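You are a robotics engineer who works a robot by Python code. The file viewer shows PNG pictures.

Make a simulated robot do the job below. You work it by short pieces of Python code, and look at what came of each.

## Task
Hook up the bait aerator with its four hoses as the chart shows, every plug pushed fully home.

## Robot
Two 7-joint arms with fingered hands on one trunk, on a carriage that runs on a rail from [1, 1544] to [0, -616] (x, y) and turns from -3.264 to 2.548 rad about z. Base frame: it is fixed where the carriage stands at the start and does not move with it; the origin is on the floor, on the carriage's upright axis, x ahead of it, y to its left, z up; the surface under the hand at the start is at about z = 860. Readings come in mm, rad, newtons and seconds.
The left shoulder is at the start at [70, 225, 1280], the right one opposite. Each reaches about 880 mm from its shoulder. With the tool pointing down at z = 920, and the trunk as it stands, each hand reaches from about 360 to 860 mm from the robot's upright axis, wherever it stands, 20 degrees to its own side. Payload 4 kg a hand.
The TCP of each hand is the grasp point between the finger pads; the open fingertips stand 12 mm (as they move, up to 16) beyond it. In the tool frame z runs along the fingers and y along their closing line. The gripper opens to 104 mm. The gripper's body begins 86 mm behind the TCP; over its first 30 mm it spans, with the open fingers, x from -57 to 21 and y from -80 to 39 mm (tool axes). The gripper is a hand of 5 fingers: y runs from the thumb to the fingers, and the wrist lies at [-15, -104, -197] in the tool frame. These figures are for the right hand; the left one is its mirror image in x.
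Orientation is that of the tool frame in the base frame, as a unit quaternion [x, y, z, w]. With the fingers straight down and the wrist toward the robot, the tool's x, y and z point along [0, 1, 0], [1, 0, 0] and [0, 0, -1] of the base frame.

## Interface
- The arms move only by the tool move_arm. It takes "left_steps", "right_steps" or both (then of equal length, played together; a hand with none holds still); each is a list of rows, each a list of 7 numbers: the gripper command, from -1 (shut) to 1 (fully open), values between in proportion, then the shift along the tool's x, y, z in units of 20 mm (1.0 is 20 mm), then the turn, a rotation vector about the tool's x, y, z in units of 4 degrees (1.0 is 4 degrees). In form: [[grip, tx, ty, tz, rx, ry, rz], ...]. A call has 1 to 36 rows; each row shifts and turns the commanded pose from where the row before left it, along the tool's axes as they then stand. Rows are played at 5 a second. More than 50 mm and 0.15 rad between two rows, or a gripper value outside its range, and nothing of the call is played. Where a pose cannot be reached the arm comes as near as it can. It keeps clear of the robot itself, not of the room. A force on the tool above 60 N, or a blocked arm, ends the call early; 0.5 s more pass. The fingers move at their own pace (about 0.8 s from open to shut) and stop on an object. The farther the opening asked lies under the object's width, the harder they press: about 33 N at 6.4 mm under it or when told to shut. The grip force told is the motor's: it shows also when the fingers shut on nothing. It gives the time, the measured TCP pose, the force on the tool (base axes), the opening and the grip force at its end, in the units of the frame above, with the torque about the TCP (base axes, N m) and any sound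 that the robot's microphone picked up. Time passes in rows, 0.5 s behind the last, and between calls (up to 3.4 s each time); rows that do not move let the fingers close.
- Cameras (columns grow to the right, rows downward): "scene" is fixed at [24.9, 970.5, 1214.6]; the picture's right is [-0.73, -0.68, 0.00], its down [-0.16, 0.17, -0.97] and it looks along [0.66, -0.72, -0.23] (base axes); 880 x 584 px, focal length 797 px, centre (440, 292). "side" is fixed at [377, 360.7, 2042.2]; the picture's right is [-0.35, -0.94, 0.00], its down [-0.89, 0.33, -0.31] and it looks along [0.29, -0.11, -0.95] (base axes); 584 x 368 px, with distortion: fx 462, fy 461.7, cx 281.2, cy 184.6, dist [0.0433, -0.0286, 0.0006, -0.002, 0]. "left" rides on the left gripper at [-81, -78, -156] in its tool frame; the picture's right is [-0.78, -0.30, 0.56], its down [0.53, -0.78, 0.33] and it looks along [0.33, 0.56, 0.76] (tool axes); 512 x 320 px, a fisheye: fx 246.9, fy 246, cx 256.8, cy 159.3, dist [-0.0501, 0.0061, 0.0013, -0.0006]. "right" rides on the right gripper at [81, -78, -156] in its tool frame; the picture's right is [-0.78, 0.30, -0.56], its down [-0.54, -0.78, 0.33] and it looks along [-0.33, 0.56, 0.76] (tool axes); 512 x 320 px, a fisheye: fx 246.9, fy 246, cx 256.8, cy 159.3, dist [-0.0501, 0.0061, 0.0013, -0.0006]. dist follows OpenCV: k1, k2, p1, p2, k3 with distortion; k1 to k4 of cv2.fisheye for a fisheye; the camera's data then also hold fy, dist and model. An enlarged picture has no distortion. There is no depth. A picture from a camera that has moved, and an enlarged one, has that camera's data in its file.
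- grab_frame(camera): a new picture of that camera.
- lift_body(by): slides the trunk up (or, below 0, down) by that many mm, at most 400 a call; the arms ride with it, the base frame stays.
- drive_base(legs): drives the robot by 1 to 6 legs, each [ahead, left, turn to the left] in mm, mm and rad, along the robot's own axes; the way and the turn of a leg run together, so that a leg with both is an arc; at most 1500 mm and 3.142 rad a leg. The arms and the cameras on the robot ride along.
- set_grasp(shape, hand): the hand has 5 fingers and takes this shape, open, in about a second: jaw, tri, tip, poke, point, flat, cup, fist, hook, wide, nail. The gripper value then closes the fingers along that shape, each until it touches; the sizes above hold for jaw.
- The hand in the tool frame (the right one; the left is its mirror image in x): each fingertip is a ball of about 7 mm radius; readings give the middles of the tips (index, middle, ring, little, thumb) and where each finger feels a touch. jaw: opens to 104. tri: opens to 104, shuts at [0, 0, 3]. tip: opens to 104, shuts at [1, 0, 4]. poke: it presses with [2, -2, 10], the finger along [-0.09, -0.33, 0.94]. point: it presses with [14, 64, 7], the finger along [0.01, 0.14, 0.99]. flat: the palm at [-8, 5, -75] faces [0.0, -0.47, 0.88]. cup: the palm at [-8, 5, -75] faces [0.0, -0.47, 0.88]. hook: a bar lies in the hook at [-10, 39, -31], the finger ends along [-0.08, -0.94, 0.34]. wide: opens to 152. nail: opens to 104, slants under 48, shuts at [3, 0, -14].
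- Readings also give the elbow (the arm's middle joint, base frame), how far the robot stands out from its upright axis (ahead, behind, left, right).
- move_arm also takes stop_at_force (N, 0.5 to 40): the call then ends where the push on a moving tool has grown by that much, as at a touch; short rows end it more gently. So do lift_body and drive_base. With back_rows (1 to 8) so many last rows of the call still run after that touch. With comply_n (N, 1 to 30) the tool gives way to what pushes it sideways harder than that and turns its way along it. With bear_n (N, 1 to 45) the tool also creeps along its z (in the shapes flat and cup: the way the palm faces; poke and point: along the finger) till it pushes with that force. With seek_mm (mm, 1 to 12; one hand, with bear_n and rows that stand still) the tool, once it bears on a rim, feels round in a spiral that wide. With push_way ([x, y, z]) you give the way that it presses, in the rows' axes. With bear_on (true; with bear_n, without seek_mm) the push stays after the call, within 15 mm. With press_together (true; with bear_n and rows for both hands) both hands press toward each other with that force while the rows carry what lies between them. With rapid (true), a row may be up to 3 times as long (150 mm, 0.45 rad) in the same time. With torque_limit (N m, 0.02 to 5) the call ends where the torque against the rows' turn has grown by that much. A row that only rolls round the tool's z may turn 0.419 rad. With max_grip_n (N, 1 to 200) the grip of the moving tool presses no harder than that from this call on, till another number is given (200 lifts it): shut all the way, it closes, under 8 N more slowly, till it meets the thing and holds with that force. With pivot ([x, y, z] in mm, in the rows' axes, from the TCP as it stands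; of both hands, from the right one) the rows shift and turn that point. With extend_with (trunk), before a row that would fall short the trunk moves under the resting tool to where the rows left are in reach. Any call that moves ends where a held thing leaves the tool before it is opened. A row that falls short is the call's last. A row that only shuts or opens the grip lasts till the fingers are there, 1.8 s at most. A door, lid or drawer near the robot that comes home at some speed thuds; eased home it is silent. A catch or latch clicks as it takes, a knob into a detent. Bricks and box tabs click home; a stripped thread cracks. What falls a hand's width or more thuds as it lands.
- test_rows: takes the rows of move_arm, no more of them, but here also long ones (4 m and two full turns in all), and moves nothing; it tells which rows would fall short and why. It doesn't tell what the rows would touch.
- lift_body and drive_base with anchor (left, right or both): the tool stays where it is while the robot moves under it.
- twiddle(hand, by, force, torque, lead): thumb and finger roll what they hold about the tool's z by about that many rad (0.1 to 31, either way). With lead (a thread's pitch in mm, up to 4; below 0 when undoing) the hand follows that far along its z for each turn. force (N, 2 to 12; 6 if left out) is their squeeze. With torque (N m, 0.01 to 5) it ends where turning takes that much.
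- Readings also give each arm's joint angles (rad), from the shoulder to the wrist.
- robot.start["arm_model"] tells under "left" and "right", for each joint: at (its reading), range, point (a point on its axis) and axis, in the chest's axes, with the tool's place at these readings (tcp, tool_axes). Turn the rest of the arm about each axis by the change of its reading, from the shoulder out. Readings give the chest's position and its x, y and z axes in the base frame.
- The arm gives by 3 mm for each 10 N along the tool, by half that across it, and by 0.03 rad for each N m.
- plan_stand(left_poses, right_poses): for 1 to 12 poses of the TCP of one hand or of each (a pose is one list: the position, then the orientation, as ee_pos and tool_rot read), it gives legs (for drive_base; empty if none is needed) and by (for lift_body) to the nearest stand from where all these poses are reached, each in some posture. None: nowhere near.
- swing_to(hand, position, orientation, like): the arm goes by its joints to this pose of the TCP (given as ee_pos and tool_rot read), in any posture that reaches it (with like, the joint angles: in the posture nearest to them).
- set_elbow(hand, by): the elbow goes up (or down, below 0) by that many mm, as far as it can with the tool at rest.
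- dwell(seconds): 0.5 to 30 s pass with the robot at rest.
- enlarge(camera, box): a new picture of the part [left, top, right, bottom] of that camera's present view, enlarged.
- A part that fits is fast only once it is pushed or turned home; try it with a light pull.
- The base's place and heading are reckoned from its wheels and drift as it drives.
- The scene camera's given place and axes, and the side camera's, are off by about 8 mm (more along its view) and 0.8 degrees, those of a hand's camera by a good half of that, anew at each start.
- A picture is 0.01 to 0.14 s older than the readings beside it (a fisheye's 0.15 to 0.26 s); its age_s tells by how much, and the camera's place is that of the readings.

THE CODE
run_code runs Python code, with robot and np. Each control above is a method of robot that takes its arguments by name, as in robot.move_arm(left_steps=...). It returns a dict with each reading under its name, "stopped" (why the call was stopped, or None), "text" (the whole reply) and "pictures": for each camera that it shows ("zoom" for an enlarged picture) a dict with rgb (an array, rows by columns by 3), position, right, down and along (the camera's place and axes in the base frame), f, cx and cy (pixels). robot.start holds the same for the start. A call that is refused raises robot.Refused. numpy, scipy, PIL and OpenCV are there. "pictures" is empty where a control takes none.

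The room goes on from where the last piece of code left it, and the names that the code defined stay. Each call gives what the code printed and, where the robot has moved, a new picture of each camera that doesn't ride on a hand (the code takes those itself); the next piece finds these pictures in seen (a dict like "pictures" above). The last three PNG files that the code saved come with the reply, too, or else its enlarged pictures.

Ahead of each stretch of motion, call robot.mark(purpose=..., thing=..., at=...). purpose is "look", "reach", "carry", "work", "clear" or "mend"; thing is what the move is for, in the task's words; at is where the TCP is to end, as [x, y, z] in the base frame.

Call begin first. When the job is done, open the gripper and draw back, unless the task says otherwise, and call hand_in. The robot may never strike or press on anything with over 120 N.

Request:
begin()

```text
The code runs in /workdir/runs/start0.
time_s: 0.0
left_ee_pos: [445.3, 315.6, 1181.0]
left_tool_rot: [0.707, 0.707, -0.001, 0.0]
left_ft_force: [-0.5, 0.5, 0.1]
left_torque: [0.0, 0.03, 0.0]
left_grip_width: 103.8
left_grip_force: 0.0
left_shape: jaw
left_fingertips: [[-6.3, 58.2, 2.8], [10.0, 58.9, 3.2], [27.9, 60.3, -0.1], [42.8, 57.3, -19.1], [-0.3, -59.3, 2.3]]
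left_joint angles: [0.993, 1.342, -0.56, 2.299, 1.276, -1.566, 0.829]
left_elbow: [151.0, 555.9, 1244.0]
right_ee_pos: [615.4, -108.8, 1192.0]
right_tool_rot: [0.707, 0.707, 0.0, 0.0]
right_ft_force: [-0.2, 0.2, -0.1]
right_torque: [0.01, 0.03, -0.01]
right_grip_width: 103.3
right_grip_force: 0.0
right_shape: jaw
right_fingertips: [[6.0, 57.8, 3.5], [-11.7, 58.7, 4.4], [-27.5, 59.1, 0.1], [-42.8, 57.2, -18.7], [-0.5, -59.0, 2.1]]
right_joint angles: [1.611, 0.574, -1.297, 1.702, -2.075, 1.559, -2.082]
right_elbow: [363.7, -393.6, 1297.2]
trunk travel left (down, up): [-775.0, 165.0]
robot x, y, heading: [1.3, -1.5, -0.003]
stands out: [691.0, 228.0, 1764.0, 836.0]
chest position: [0.9, -1.5, 1280.4]
chest axes: [[1.0, 0.0, 0.0], [0.0, 1.0, 0.0], [0.0, 0.0, 1.0]]
at 0 s; pictures: scene, side
```

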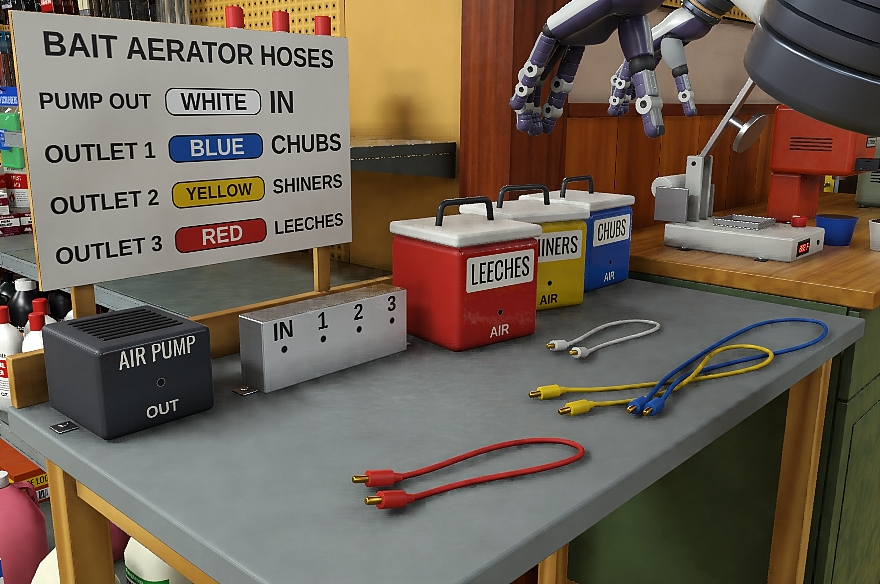

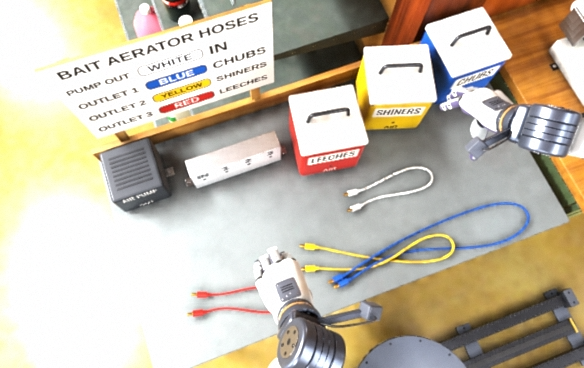

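```python
import numpy as np, cv2, json
from PIL import Image
print(robot.start.keys())
for k,v in robot.start['pictures'].items():
    print(k, {kk:(vv if kk!='rgb' else vv.shape) for kk,vv in v.items()})
print(json.dumps(robot.start['arm_model'])[:3000])
L=robot.grab_frame(camera='left'); R=robot.grab_frame(camera='right')
print(L['text'])
for r in (L,R):
  for k,v in r['pictures'].items():
    print(k, {kk:(vv if kk!='rgb' else vv.shape) for kk,vv in v.items()})
    Image.fromarray(v['rgb']).resize((1024,640),Image.LANCZOS).save(k+'0.png')
```

```text
dict_keys(['stopped', 'text', 'time_s', 'left_ee_pos', 'left_tool_rot', 'left_ft_force', 'left_torque', 'left_grip_width', 'left_grip_force', 'left_shape', 'left_fingertips', 'left_joint angles', 'left_elbow', 'right_ee_pos', 'right_tool_rot', 'right_ft_force', 'right_torque', 'right_grip_width', 'right_grip_force', 'right_shape', 'right_fingertips', 'right_joint angles', 'right_elbow', 'trunk travel left (down, up)', 'robot x, y, heading', 'stands out', 'chest position', 'chest axes', 'pictures', 'arm_model'])
scene {'position': array([  24.9,  970.5, 1214.6]), 'right': array([-0.7346, -0.6785,  0.    ]), 'down': array([-0.1553,  0.1682, -0.9734]), 'along': array([ 0.6605, -0.7151, -0.2289]), 'f': 797.0, 'cx': 440.0, 'cy': 292.0, 'age_s': 0.077, 'rgb': (584, 880, 3)}
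right {'position': array([ 536.7,  -26.8, 1347.5]), 'right': array([ 0.2953, -0.7771,  0.5558]), 'down': array([-0.7778, -0.5334, -0.3324]), 'along': array([ 0.5548, -0.3341, -0.7619]), 'f': 246.9, 'cx': 256.8, 'cy': 159.3, 'fy': 246.0, 'dist': array([-0.0501,  0.0061,  0.0013, -0.0006]), 'model': 'fisheye', 'age_s': 0.219, 'rgb': (320, 512, 3)}
left {'position': array([ 366.9,  235.9, 1337. ]), 'right': array([-0.297 , -0.7771, -0.5549]), 'down': array([-0.7778,  0.534 , -0.3314]), 'along': array([ 0.5539,  0.3331, -0.7631]), 'f': 246.9, 'cx': 256.8, 'cy': 159.3, 'fy': 246.0, 'dist': array([-0.0501,  0.0061,  0.0013, -0.0006]), 'model': 'fisheye', 'age_s': 0.182, 'rgb': (320, 512, 3)}
side {'position': array([ 377. ,  360.7, 2042.2]), 'right': array([-0.3459, -0.9383,  0.    ]), 'down': array([-0.892 ,  0.3288, -0.3103]), 'along': array([ 0.2911, -0.1073, -0.9506]), 'f': 462.0, 'cx': 281.2, 'cy': 184.6, 'fy': 461.7, 'dist': array([ 0.0433, -0.0286,  0.0006, -0.002 ,  0.    ]), 'model': 'radial', 'age_s': 0.05, 'rgb': (368, 584, 3)}
{"left": {"at": [0.99239, 1.34163, -0.55973, 2.29773, 1.27636, -1.56486, 0.82938], "range": [[-1.15192, 2.96706], [-0.40143, 2.56563], [-2.56563, 2.56563], [0.03491, 2.51327], [-2.86234, 2.86234], [-2.00713, 2.00713], [-3.00197, 3.00197]], "point": [[70.0, 155.0, 0.0], [70.0, 225.0, 0.0], [89.4, 324.3, -12.7], [152.6, 553.7, -33.7], [223.0, 491.1, 11.2], [341.2, 330.7, 98.6], [374.2, 330.6, 54.6]], "axis": [[0.0, -1.0, 0.0], [0.5467, 0.0, 0.8373], [-0.1903, -0.9738, 0.1242], [0.4007, -0.1926, -0.8957], [-0.5432, 0.7374, -0.4015], [-0.5897, -0.6755, -0.4427], [-0.6008, 0.0007, 0.7994]], "slides": [false, false, false, false, false, false, false], "tcp": [445.4, 315.5, -98.8], "tool_axes": [[0.0003, 1.0, -0.0006], [1.0, -0.0003, -0.0013], [-0.0013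, -0.0006, -1.0]]}, "right": {"at": [1.61059, 0.57421, -1.29643, 1.70152, -2.07555, 1.55823, -2.08218], "range": [[-1.15192, 2.96706], [-0.40143, 2.56563], [-2.56563, 2.56563], [0.03491, 2.51327], [-2.86234, 2.86234], [-2.00713, 2.00713], [-3.00197, 3.00197]], "point": [[70.0, -155.0, 0.0], [70.0, -225.0, 0.0], [155.5, -280.4, 3.4], [365.4, -393.5, 17.2], [424.2, -312.9, 47.7], [510.8, -123.1, 109.7], [543.9, -123.1, 65.7]], "axis": [[0.0, -1.0, 0.0], [0.0397, 0.0, -0.9992], [0.8389, -0.5432, 0.0334], [-0.1853, -0.2274, 0.956], [0.398, 0.8721, 0.2846], [-0.6968, 0.4892, -0.5246], [0.6017, 0.0005, -0.7987]], "slides": [false, false, false, false, false, false, false], "tcp": [615.2, -108.0, -87.6], "tool_axes": [[-0.0006, 1.0, 0.0002], [1.0, 0.0006, -0.0001], [-0.0001, 0.0002, -1.0]]}}
taken
left {'position': array([ 366.9,  235.9, 1337. ]), 'right': array([-0.297 , -0.7771, -0.5549]), 'down': array([-0.7778,  0.534 , -0.3314]), 'along': array([ 0.5539,  0.3331, -0.7631]), 'f': 246.9, 'cx': 256.8, 'cy': 159.3, 'fy': 246.0, 'dist': array([-0.0501,  0.0061,  0.0013, -0.0006]), 'model': 'fisheye', 'age_s': 0.182, 'rgb': (320, 512, 3)}
right {'position': array([ 536.7,  -26.8, 1347.5]), 'right': array([ 0.2953, -0.7771,  0.5558]), 'down': array([-0.7778, -0.5334, -0.3324]), 'along': array([ 0.5548, -0.3341, -0.7619]), 'f': 246.9, 'cx': 256.8, 'cy': 159.3, 'fy': 246.0, 'dist': array([-0.0501,  0.0061,  0.0013, -0.0006]), 'model': 'fisheye', 'age_s': 0.219, 'rgb': (320, 512, 3)}
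at 0 s; pictures: left0.png, right0.png
```

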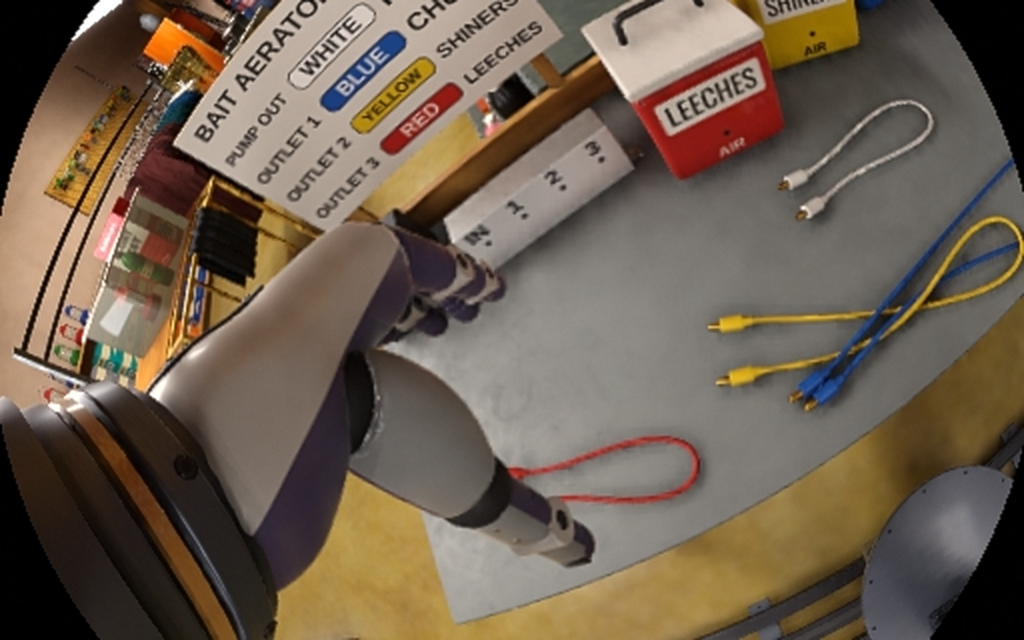

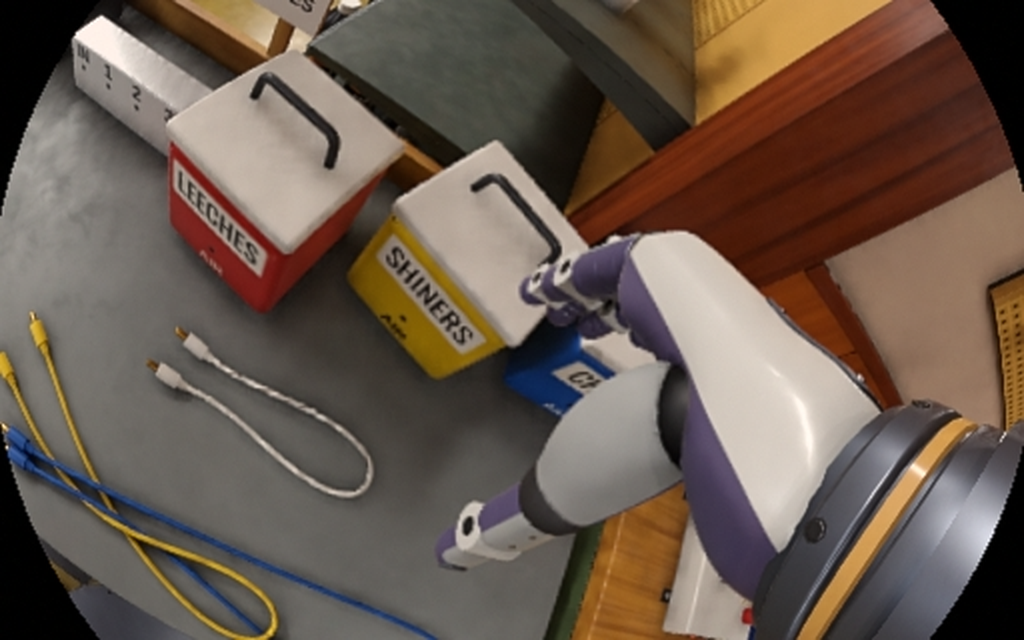

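```python
Z={}
def zoom(cam,box,name,scale=1):
    r=robot.enlarge(camera=cam,box=box)
    p=r['pictures']['zoom']; Z[name]=p
    im=Image.fromarray(p['rgb'])
    if scale!=1: im=im.resize((int(im.width*scale),int(im.height*scale)),Image.LANCZOS)
    im.save(name+'.png')
    print(name,p['rgb'].shape,{k:v for k,v in p.items() if k!='rgb'})
    return p
zoom('scene',[30,290,250,450],'s_pump')
zoom('scene',[220,270,440,410],'s_man')
zoom('scene',[440,200,660,360],'s_tanks')
```

```text
s_pump (584, 880, 3) {'position': array([  24.9,  970.5, 1214.6]), 'right': array([-0.7346, -0.6785,  0.    ]), 'down': array([-0.1553,  0.1682, -0.9734]), 'along': array([ 0.6605, -0.7151, -0.2289]), 'f': 2909.2, 'cx': 1535.0, 'cy': 7.3, 'age_s': 0.077}
s_man (584, 880, 3) {'position': array([  24.9,  970.5, 1214.6]), 'right': array([-0.7346, -0.6785,  0.    ]), 'down': array([-0.1553,  0.1682, -0.9734]), 'along': array([ 0.6605, -0.7151, -0.2289]), 'f': 3188.2, 'cx': 880.0, 'cy': 100.0, 'age_s': 0.077}
s_tanks (584, 880, 3) {'position': array([  24.9,  970.5, 1214.6]), 'right': array([-0.7346, -0.6785,  0.    ]), 'down': array([-0.1553,  0.1682, -0.9734]), 'along': array([ 0.6605, -0.7151, -0.2289]), 'f': 2909.2, 'cx': 38.5, 'cy': 335.8, 'age_s': 0.077}
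at 0 s; pictures: s_pump.png, s_man.png, s_tanks.png
```

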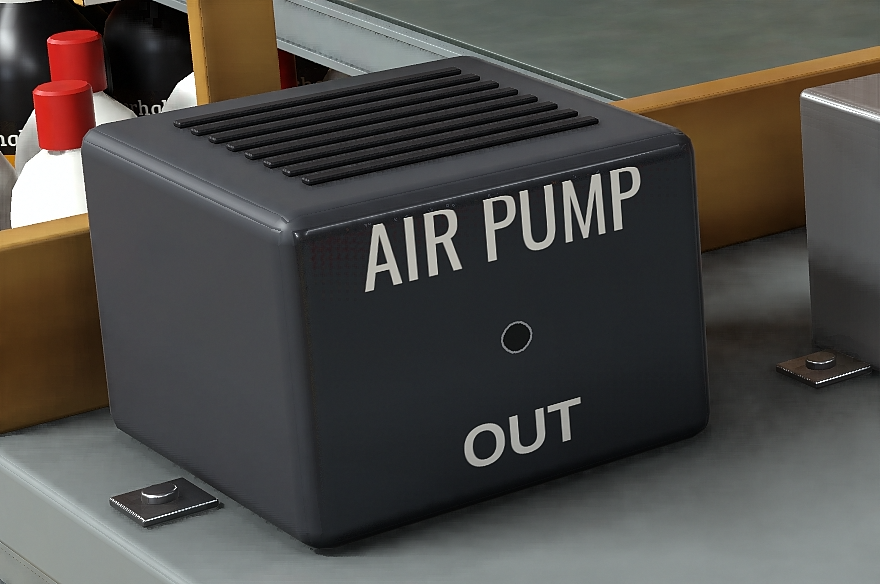

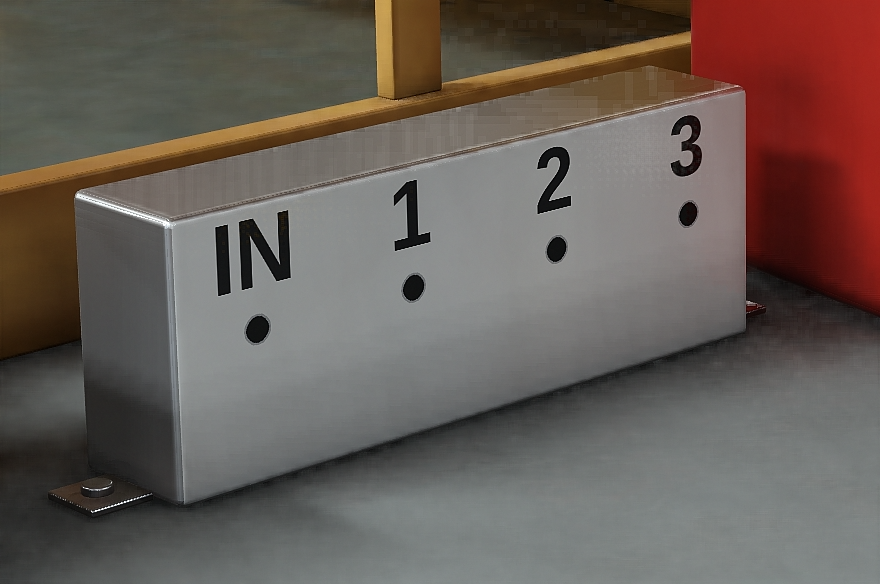

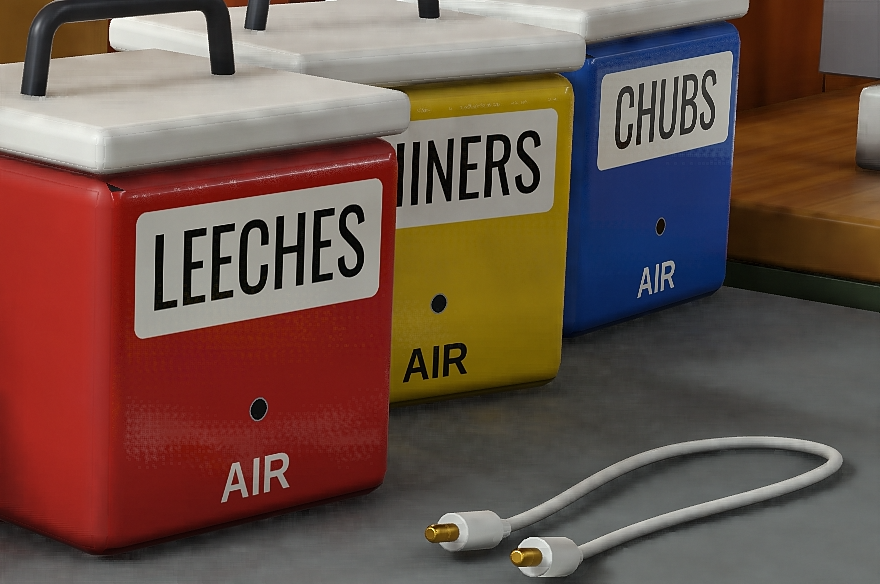

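```python
zoom('scene',[330,440,470,530],'s_red')
zoom('scene',[515,320,695,440],'s_plugs')
zoom('scene',[610,300,850,440],'s_cross')
```

```text
s_red (584, 880, 3) {'position': array([  24.9,  970.5, 1214.6]), 'right': array([-0.7346, -0.6785,  0.    ]), 'down': array([-0.1553,  0.1682, -0.9734]), 'along': array([ 0.6605, -0.7151, -0.2289]), 'f': 5010.0, 'cx': 691.4, 'cy': -921.1, 'age_s': 0.077}
s_plugs (584, 880, 3) {'position': array([  24.9,  970.5, 1214.6]), 'right': array([-0.7346, -0.6785,  0.    ]), 'down': array([-0.1553,  0.1682, -0.9734]), 'along': array([ 0.6605, -0.7151, -0.2289]), 'f': 3878.9, 'cx': -363.0, 'cy': -136.3, 'age_s': 0.077}
s_cross (584, 880, 3) {'position': array([  24.9,  970.5, 1214.6]), 'right': array([-0.7346, -0.6785,  0.    ]), 'down': array([-0.1553,  0.1682, -0.9734]), 'along': array([ 0.6605, -0.7151, -0.2289]), 'f': 2922.5, 'cx': -623.3, 'cy': 6.0, 'age_s': 0.077}
at 0 s; pictures: s_red.png, s_plugs.png, s_cross.png
```

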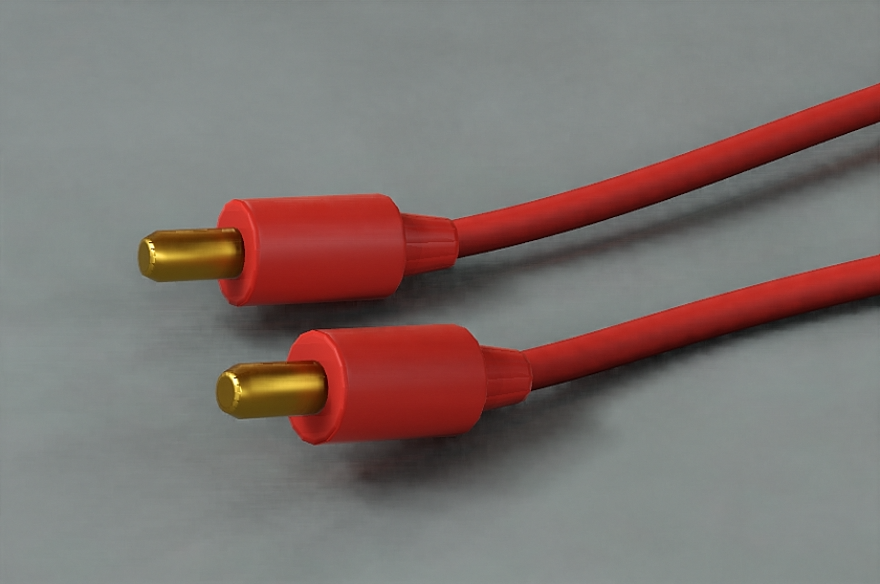

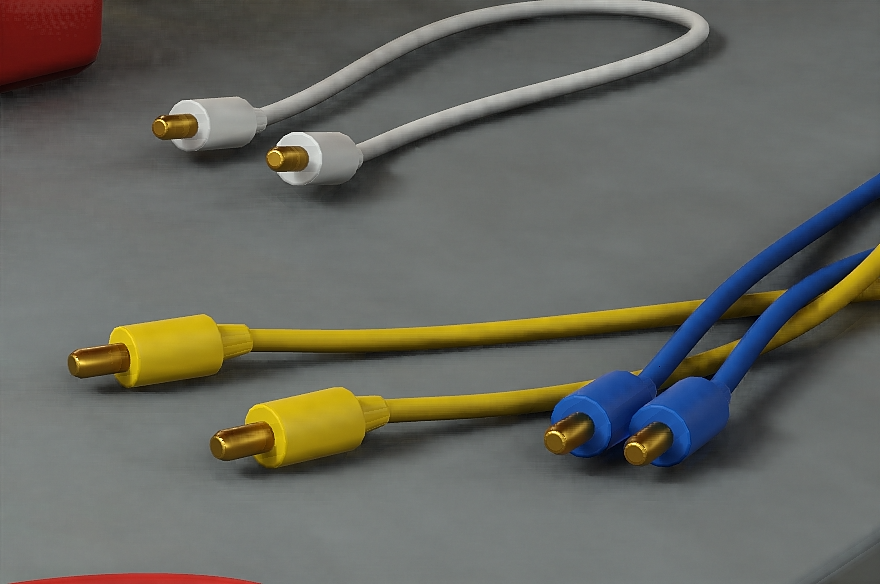

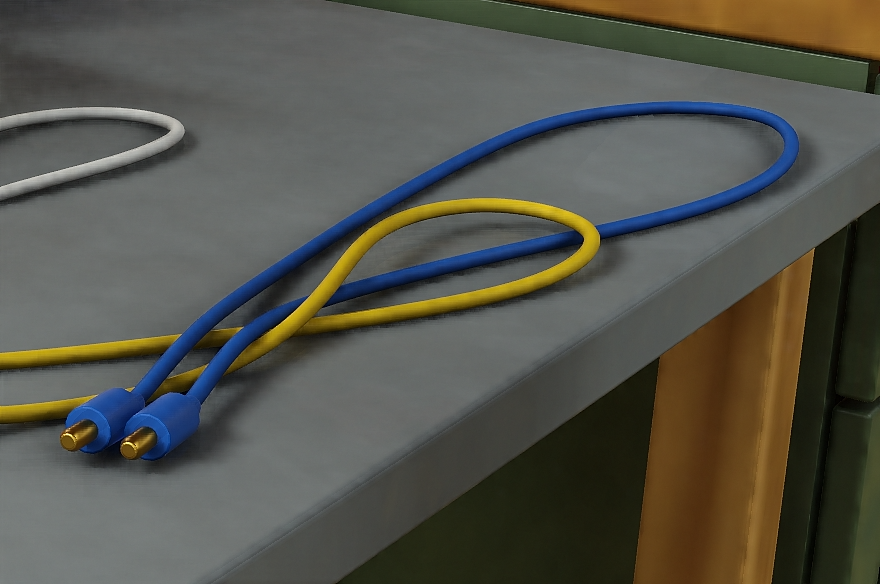

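```python
zoom('side',[290,180,540,320],'d_cross',1.6)
zoom('side',[290,225,410,305],'d_plugs',1.6)
zoom('side',[90,110,380,230],'d_socks',1.6)
```

```text
d_cross (372, 584, 3) {'position': array([ 377. ,  360.7, 2042.2]), 'right': array([-0.3459, -0.9383,  0.    ]), 'down': array([-0.892 ,  0.3288, -0.3103]), 'along': array([ 0.2911, -0.1073, -0.9506]), 'f': 1087.1, 'cx': -20.7, 'cy': 32.7, 'age_s': 0.05}
d_plugs (372, 584, 3) {'position': array([ 377. ,  360.7, 2042.2]), 'right': array([-0.3459, -0.9383,  0.    ]), 'down': array([-0.892 ,  0.3288, -0.3103]), 'along': array([ 0.2911, -0.1073, -0.9506]), 'f': 2154.9, 'cx': -28.4, 'cy': -188.1, 'age_s': 0.05}
d_socks (372, 584, 3) {'position': array([ 377. ,  360.7, 2042.2]), 'right': array([-0.3459, -0.9383,  0.    ]), 'down': array([-0.892 ,  0.3288, -0.3103]), 'along': array([ 0.2911, -0.1073, -0.9506]), 'f': 936.0, 'cx': 383.8, 'cy': 215.5, 'age_s': 0.05}
at 0 s; pictures: d_cross.png, d_plugs.png, d_socks.png
```

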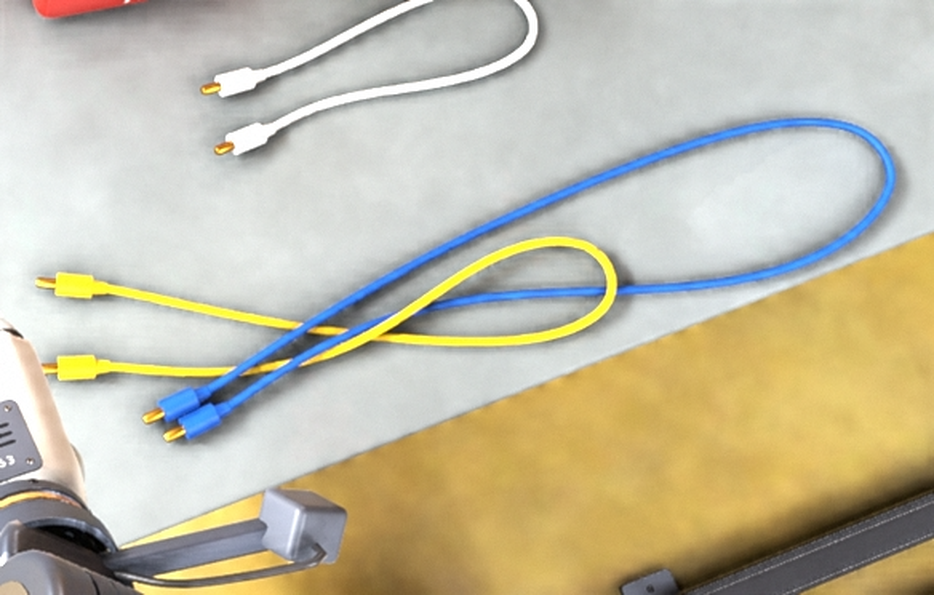

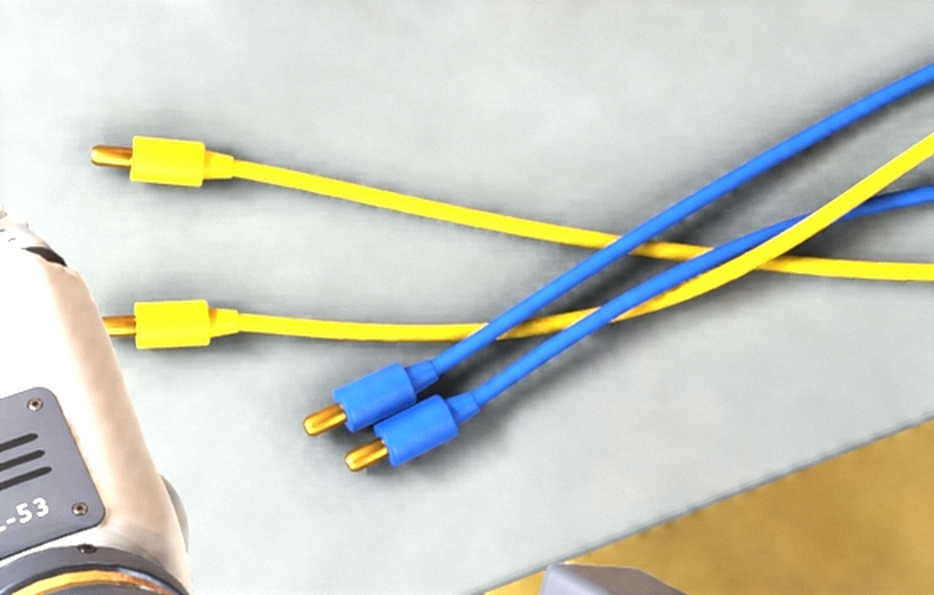

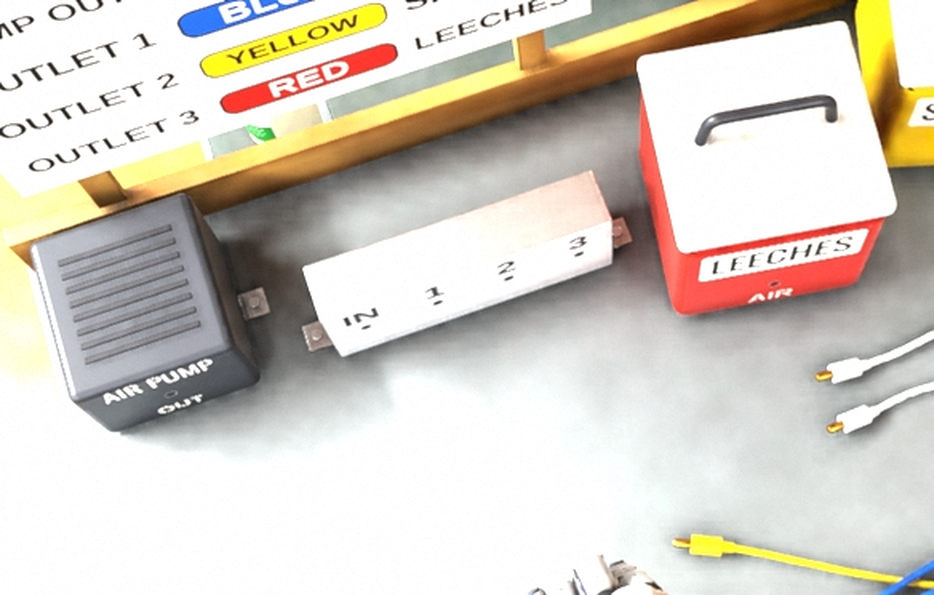

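```python
zoom('left',[340,90,512,220],'l_cross',1.8)
zoom('right',[0,140,160,320],'r_cross',1.8)
zoom('scene',[630,340,760,420],'s_cross2')
```

```text
l_cross (512, 512, 3) {'position': array([ 366.9,  235.9, 1337. ]), 'right': array([-0.297 , -0.7771, -0.5549]), 'down': array([-0.7778,  0.534 , -0.3314]), 'along': array([ 0.5539,  0.3331, -0.7631]), 'f': 119.4, 'cx': 255.8, 'cy': 255.8, 'age_s': 0.182}
r_cross (512, 512, 3) {'position': array([ 536.7,  -26.8, 1347.5]), 'right': array([ 0.2953, -0.7771,  0.5558]), 'down': array([-0.7778, -0.5334, -0.3324]), 'along': array([ 0.5548, -0.3341, -0.7619]), 'f': 223.4, 'cx': 479.0, 'cy': 32.7, 'age_s': 0.219}
s_cross2 (584, 880, 3) {'position': array([  24.9,  970.5, 1214.6]), 'right': array([-0.7346, -0.6785,  0.    ]), 'down': array([-0.1553,  0.1682, -0.9734]), 'along': array([ 0.6605, -0.7151, -0.2289]), 'f': 5395.4, 'cx': -1286.2, 'cy': -303.7, 'age_s': 0.077}
at 0 s; pictures: l_cross.png, r_cross.png, s_cross2.png
```

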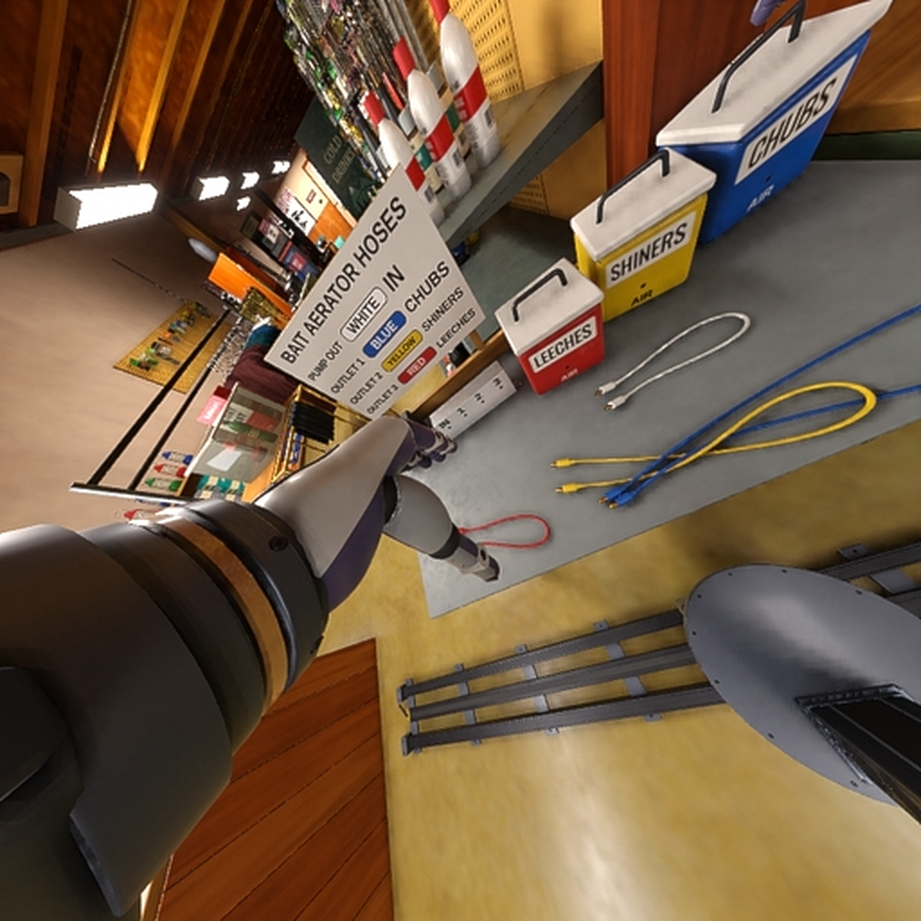

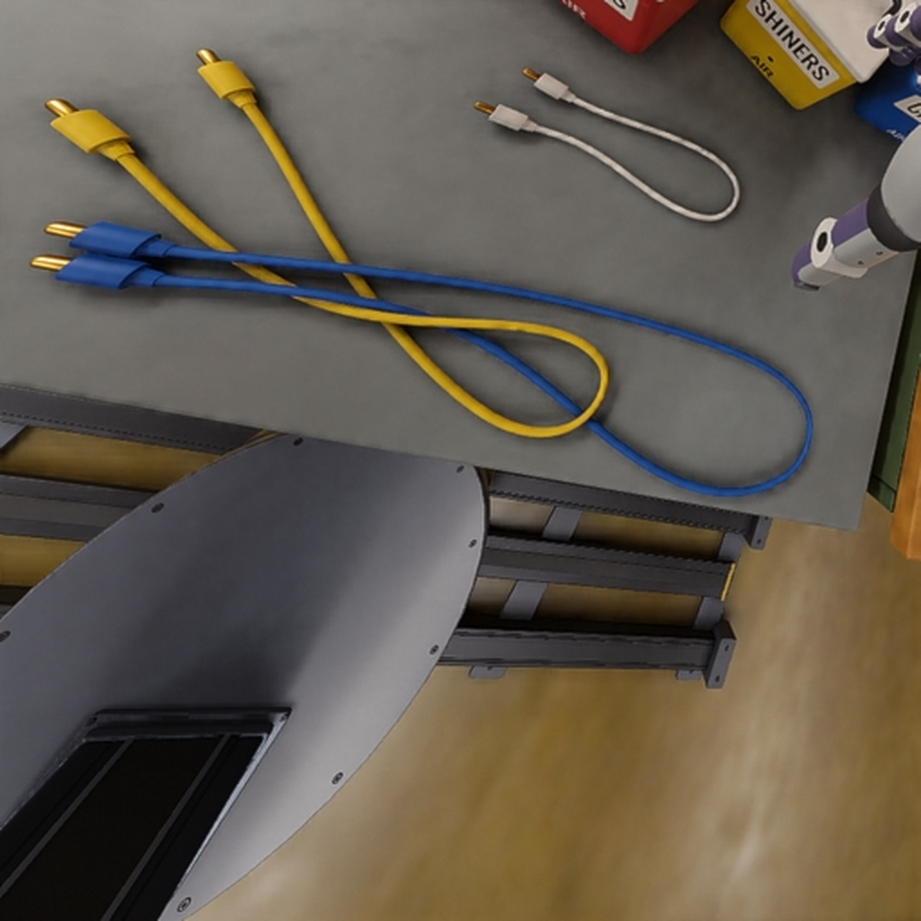

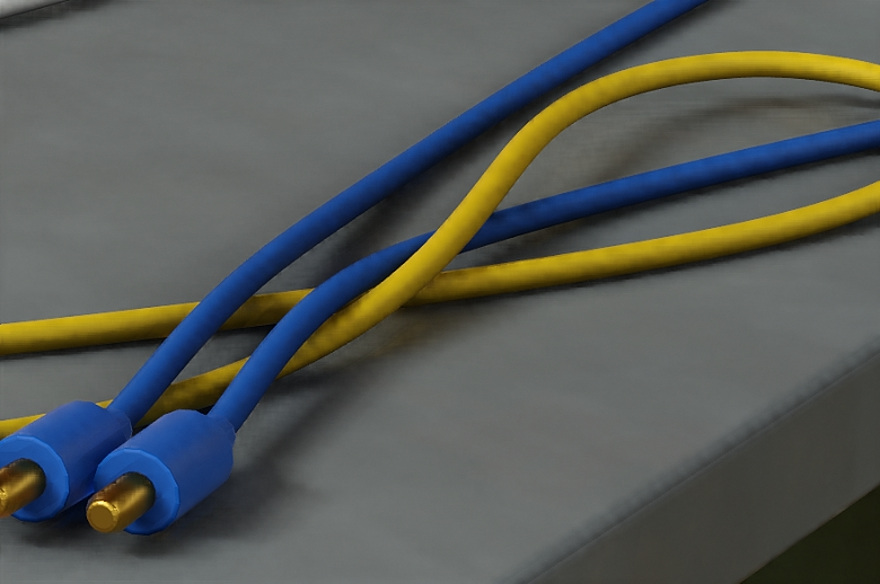

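```python
from scipy.spatial.transform import Rotation as Rot
from scipy.optimize import least_squares
np.set_printoptions(precision=2,suppress=True,linewidth=160)
def camR(p):
    M=np.stack([p['right'],p['down'],p['along']],1).astype(float)
    u,s,vt=np.linalg.svd(M); return u@vt
def proj(p,X,R=None,C=None):
    R=camR(p) if R is None else R; C=p['position'] if C is None else C
    X=np.atleast_2d(X).astype(float); q=(X-C)@R
    x=q[:,0]/q[:,2]; y=q[:,1]/q[:,2]
    m=p.get('model'); fy=p.get('fy',p['f'])
    if m=='fisheye':
        r=np.hypot(q[:,0],q[:,1]); th=np.arctan2(r,q[:,2]); k=p['dist']
        td=th*(1+k[0]*th**2+k[1]*th**4+k[2]*th**6+k[3]*th**8)
        x=td*q[:,0]/np.maximum(r,1e-9); y=td*q[:,1]/np.maximum(r,1e-9)
    elif m=='radial':
        k1,k2,p1,p2,k3=p['dist']; r2=x*x+y*y; c=1+k1*r2+k2*r2**2+k3*r2**3
        x,y=x*c+2*p1*x*y+p2*(r2+2*x*x), y*c+p1*(r2+2*y*y)+2*p2*x*y
    return np.stack([p['f']*x+p['cx'],fy*y+p['cy']],1)
def ray_cam(p,uv):
    uv=np.array(uv,float); m=p.get('model'); fy=p.get('fy',p['f'])
    K=np.array([[p['f'],0,p['cx']],[0,fy,p['cy']],[0,0,1.]])
    if m=='fisheye': xy=cv2.fisheye.undistortPoints(uv.reshape(1,1,2),K,np.array(p['dist'],float))[0,0]
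    elif m=='radial': xy=cv2.undistortPoints(uv.reshape(1,1,2),K,np.array(p['dist'],float))[0,0]
    else: xy=[(uv[0]-p['cx'])/p['f'],(uv[1]-p['cy'])/fy]
    d=np.array([xy[0],xy[1],1.]); return d/np.linalg.norm(d)
def ray(p,uv): return np.array(p['position'],float), camR(p)@ray_cam(p,uv)
def tri(rays,w=None):
    A=np.zeros((3,3));b=np.zeros(3)
    for i,(o,d) in enumerate(rays):
        P=(np.eye(3)-np.outer(d,d))*(1 if w is None else w[i]); A+=P; b+=P@o
    X=np.linalg.solve(A,b)
    return X,[np.linalg.norm((X-o)-d*((X-o)@d)) for o,d in rays]
def onz(r,z): o,d=r; return o+d*(z-o[2])/d[2]
P0=robot.start['pictures']
obs0={'OUT':[('s_pump',(516.5,337)),('d_socks',(171/1.6,394/1.6))],
'IN':[('s_man',(257.5,329)),('d_socks',(366/1.6,327/1.6)),('left',(489/2,243/2)),('right',(84/2,68/2))],
'1':[('s_man',(413.5,287)),('d_socks',(438/1.6,303/1.6)),('left',(526/2,215/2)),('right',(108/2,87/2))],
'2':[('s_man',(556,249)),('d_socks',(509/1.6,278/1.6)),('left',(563/2,187/2)),('right',(137/2,108/2))],
'3':[('s_man',(688,213.5)),('d_socks',(579/1.6,254/1.6)),('left',(602/2,160/2))],
'LEE':[('s_tanks',(259,409)),('d_socks',(774/1.6,284/1.6)),('left',(727/2,133/2)),('right',(212/2,250/2))],
'SHI':[('s_tanks',(438.5,303)),('left',(812/2,34/2)),('right',(403/2,318/2))],
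'CHU':[('s_tanks',(660.5,226))]}
def pic(n): return Z[n] if n in Z else P0[n]
for k,v in obs0.items():
    if len(v)>1:
        X,e=tri([ray(pic(n),uv) for n,uv in v]); print(k,X,np.array(e))
for n,uv in [('s_red',(145,257)),('s_red',(225,392)),('s_plugs',(160,128)),('s_plugs',(275,160)),('s_plugs',(73,365)),('s_plugs',(217,447)),('s_plugs',(553,440)),('s_plugs',(634,452))]:
    print(n,onz(ray(pic(n),uv),868))
```

```text
OUT [802.78 573.03 920.78] [1.17 1.17]
IN [798.95 413.03 917.89] [4.65 4.04 6.92 2.28]
1 [797.87 353.05 918.69] [4.35 4.27 6.37 2.22]
2 [798.11 293.45 919.01] [4.18 4.43 6.56 2.82]
3 [795.93 235.6  921.5 ] [3.08 5.75 7.25]
LEE [718.17  97.25 920.7 ] [4.71 5.76 6.66 2.18]
SHI [767.77 -97.2  924.73] [3.52 6.56 3.86]
s_red [557.93 515.09 868.  ]
s_red [517.65 535.26 868.  ]
s_plugs [671.56  37.1  868.  ]
s_plugs [628.08  40.41 868.  ]
s_plugs [569.96 218.51 868.  ]
s_plugs [511.86 239.77 868.  ]
s_plugs [455.36 181.52 868.  ]
s_plugs [437.36 175.27 868.  ]
at 0 s; pictures: none, as the robot has not moved
```

```python
S0={'OUT':[802.8,573,920.8],'IN':[799,413,918],'1':[798,353,918.7],'2':[798,293.5,919],'3':[796,235.6,921],'LEE':[718,97,920.7],'SHI':[767.8,-97,924]}
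S0['CHU']=list(onz(ray(Z['s_tanks'],(660.5,226)),918))
print(S0['CHU'])
def zoom_at(cam,X,half,p=None):
    p=p or robot.grab_frame(camera=cam)['pictures'][cam]
    u,v=proj(p,X)[0]; H,W=p['rgb'].shape[:2]
    if not(0<u<W and 0<v<H): return None
    hw=half*(W/H if cam in('scene','side') else 1)
    box=[max(0,u-hw),max(0,v-half),min(W,u+hw),min(H,v+half)]
    try: return robot.enlarge(camera=cam,box=[int(round(b)) for b in box])['pictures']['zoom']
    except robot.Refused as e:
        print('ref',cam,e); return None
def tile(ims,cols,name):
    h=max(i.shape[0] for i in ims); w=max(i.shape[1] for i in ims); rows=(len(ims)+cols-1)//cols
    T=np.zeros((rows*h,cols*w,3),np.uint8)
    for k,i in enumerate(ims): T[(k//cols)*h:(k//cols)*h+i.shape[0],(k%cols)*w:(k%cols)*w+i.shape[1]]=i
    Image.fromarray(T).save(name); return T
ZS={}
for cam in ['side','left','right']:
    ims=[]
    for k,X in S0.items():
        z=zoom_at(cam,X,20,P0[cam]); 
        if z is None: ims.append(np.zeros((200,200,3),np.uint8)); continue
        ZS[cam,k]=z; u,v=proj(z,X)[0]
        print(cam,k,z['rgb'].shape,z['f'],round(u),round(v))
        im=cv2.getRectSubPix(z['rgb'],(200,200),(float(round(u))-0.5,float(round(v))-0.5)); ims.append(im)
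    tile(ims,4,'t_'+cam+'.png')
```

```text
[np.float64(810.8920785126325), np.float64(-366.7931526563857), np.float64(918.0)]
side OUT (372, 584, 3) 4309.8 290 183
side IN (372, 584, 3) 4238.3 292 182
side 1 (372, 584, 3) 4294.2 291 188
side 2 (372, 584, 3) 4288.5 290 183
side 3 (372, 584, 3) 4288.5 293 185
side LEE (372, 584, 3) 4282.9 290 186
side SHI (372, 584, 3) 4299.8 290 188
side CHU (372, 584, 3) 4309.8 292 190
left OUT (512, 512, 3) 1910.0 262 255
left IN (512, 512, 3) 1910.0 255 259
left 1 (512, 512, 3) 1910.0 256 261
left 2 (512, 512, 3) 1910.0 253 263
left 3 (512, 512, 3) 1910.0 250 268
left LEE (512, 512, 3) 1910.0 238 274
left SHI (512, 512, 3) 1168.2 219 271
right OUT (512, 512, 3) 427.9 -64 312
right IN (512, 512, 3) 343.0 206 424
right 1 (512, 512, 3) 725.4 307 291
right 2 (512, 512, 3) 936.6 301 288
right 3 (512, 512, 3) 1181.6 295 286
right LEE (512, 512, 3) 1795.2 286 272
right SHI (512, 512, 3) 1910.0 263 252
right CHU (512, 512, 3) 1910.0 250 251
at 0 s; pictures: t_side.png, t_left.png, t_right.png
```

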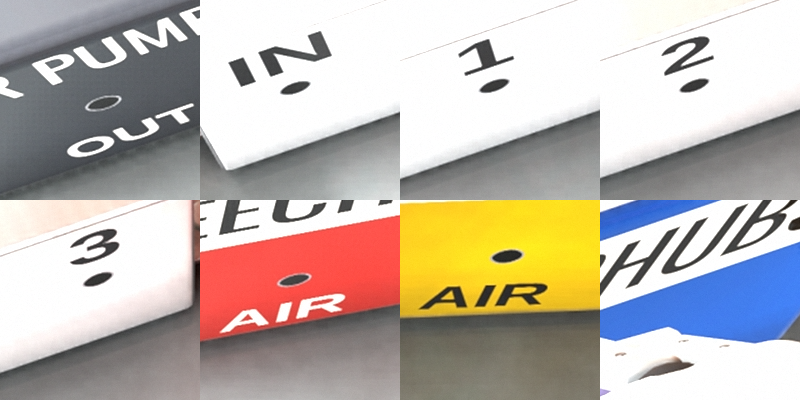

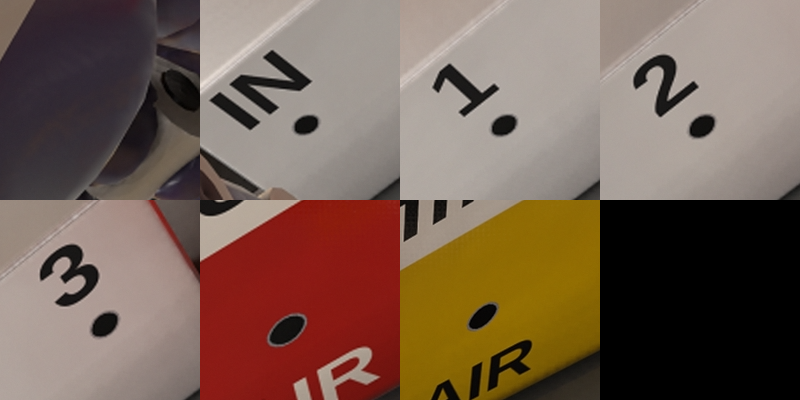

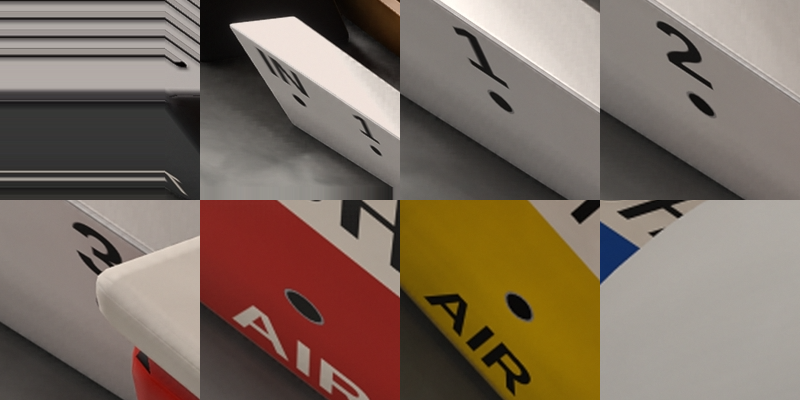

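```python
from scipy import ndimage as ndi
def darkblob(z,uv,rad=30):
    im=z['rgb'].astype(float).max(2); u,v=int(round(uv[0])),int(round(uv[1]))
    sub=im[max(0,v-rad):v+rad+1,max(0,u-rad):u+rad+1]; oy,ox=max(0,v-rad),max(0,u-rad)
    c=np.median(im[v-1:v+2,u-1:u+2]); 
    best=None
    thr=c+max(8,0.4*(np.percentile(sub,60)-c))
    lab,n=ndi.label(ndi.gaussian_filter(sub,0.7)<thr); l=lab[v-oy,u-ox]
    m=ndi.binary_fill_holes(lab==l); yy,xx=np.nonzero(m)
    return np.array([xx.mean()+ox+0.5,yy.mean()+oy+0.5]),len(xx)
def goldblob(z,uv,rad=80):
    hsv=cv2.cvtColor(z['rgb'],cv2.COLOR_RGB2HSV)
    return hsv
clicks={'side':{'OUT':(103,103),'IN':(94,88),'1':(94,86),'2':(94,86),'3':(97,79),'LEE':(94,80),'SHI':(107,56)},
'left':{'IN':(106,125),'1':(104,125),'2':(102,126),'3':(104,125),'LEE':(88,130),'SHI':(82,116)},
'right':{'IN':(100,101),'1':(101,102),'2':(102,104),'LEE':(105,106),'SHI':(119,106)}}
OBS=[] # (cam, picture, name, uv)
for cam,d in clicks.items():
    for k,c in d.items():
        z=ZS[cam,k]; u,v=np.round(proj(z,S0[k])[0]); g=np.array([u-100+c[0],v-100+c[1]])
        uv,n=darkblob(z,g); print(cam,k,g,uv,n)
        if np.linalg.norm(uv-g)>2.5: uv=g+0.3
        OBS.append((cam,z,k,uv))
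for k,v in obs0.items():
    n,g=v[0]; uv,a=darkblob(Z[n],g,20); print('scene',k,g,uv,a)
    if np.linalg.norm(uv-np.array(g))>2.5: uv=np.array(g)+0.3
    OBS.append(('scene',Z[n],k,uv))
T0={'R1':[557.9,515.1,868],'R2':[517.6,535.3,868],'W1':[671.6,37.1,868],'W2':[628.1,40.4,868],'Y1':[570,218.5,868],'Y2':[511.9,239.8,868],'B1':[455.4,181.5,868],'B2':[437.4,175.3,868]}
ZP={}
for cam,half in [('scene',40),('side',30),('left',24),('right',24)]:
    ims=[]
    for k,X in T0.items():
        z=zoom_at(cam,np.array(X)+[0,-15,0],half,P0[cam])
        if z is None: ims.append(np.zeros((300,300,3),np.uint8)); continue
        ZP[cam,k]=z; u,v=np.round(proj(z,np.array(X)+[0,-15,0])[0])
        im=cv2.getRectSubPix(z['rgb'],(300,300),(float(u)-0.5,float(v)-0.5)); ims.append(im)
    tile(ims,4,'p_'+cam+'.png')
```

```text
side OUT [293. 186.] [293.69 186.19] 165
side IN [286. 170.] [287.22 170.03] 218
side 1 [285. 174.] [285.48 173.78] 224
side 2 [284. 169.] [284.39 168.6 ] 219
side 3 [290. 164.] [291.04 164.5 ] 217
side LEE [284. 166.] [284.29 166.05] 191
side SHI [297. 144.] [297.27 144.33] 257
left IN [261. 284.] [261.22 284.03] 344
left 1 [260. 286.] [260.02 286.5 ] 386
left 2 [255. 289.] [255.14 289.46] 423
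left 3 [254. 293.] [254.82 292.76] 464
left LEE [226. 304.] [225.07 304.17] 641
left SHI [201. 287.] [201.85 287.55] 416
right IN [206. 425.] [205.5  424.55] 38
right 1 [308. 293.] [308.05 292.99] 168
right 2 [303. 292.] [302.63 292.81] 239
right LEE [291. 278.] [290.18 278.86] 434
right SHI [282. 258.] [282.17 258.88] 408
scene OUT (516.5, 337) [516.77 337.22] 497
scene IN (257.5, 329) [257.62 329.49] 474
scene 1 (413.5, 287) [413.62 287.76] 415
scene 2 (556, 249) [556.57 249.45] 364
scene 3 (688, 213.5) [688.38 214.19] 324
scene LEE (259, 409) [258.72 409.27] 246
scene SHI (438.5, 303) [438.92 303.71] 203
scene CHU (660.5, 226) [660.62 226.5 ] 94
at 0 s; pictures: p_side.png, p_left.png, p_right.png
```

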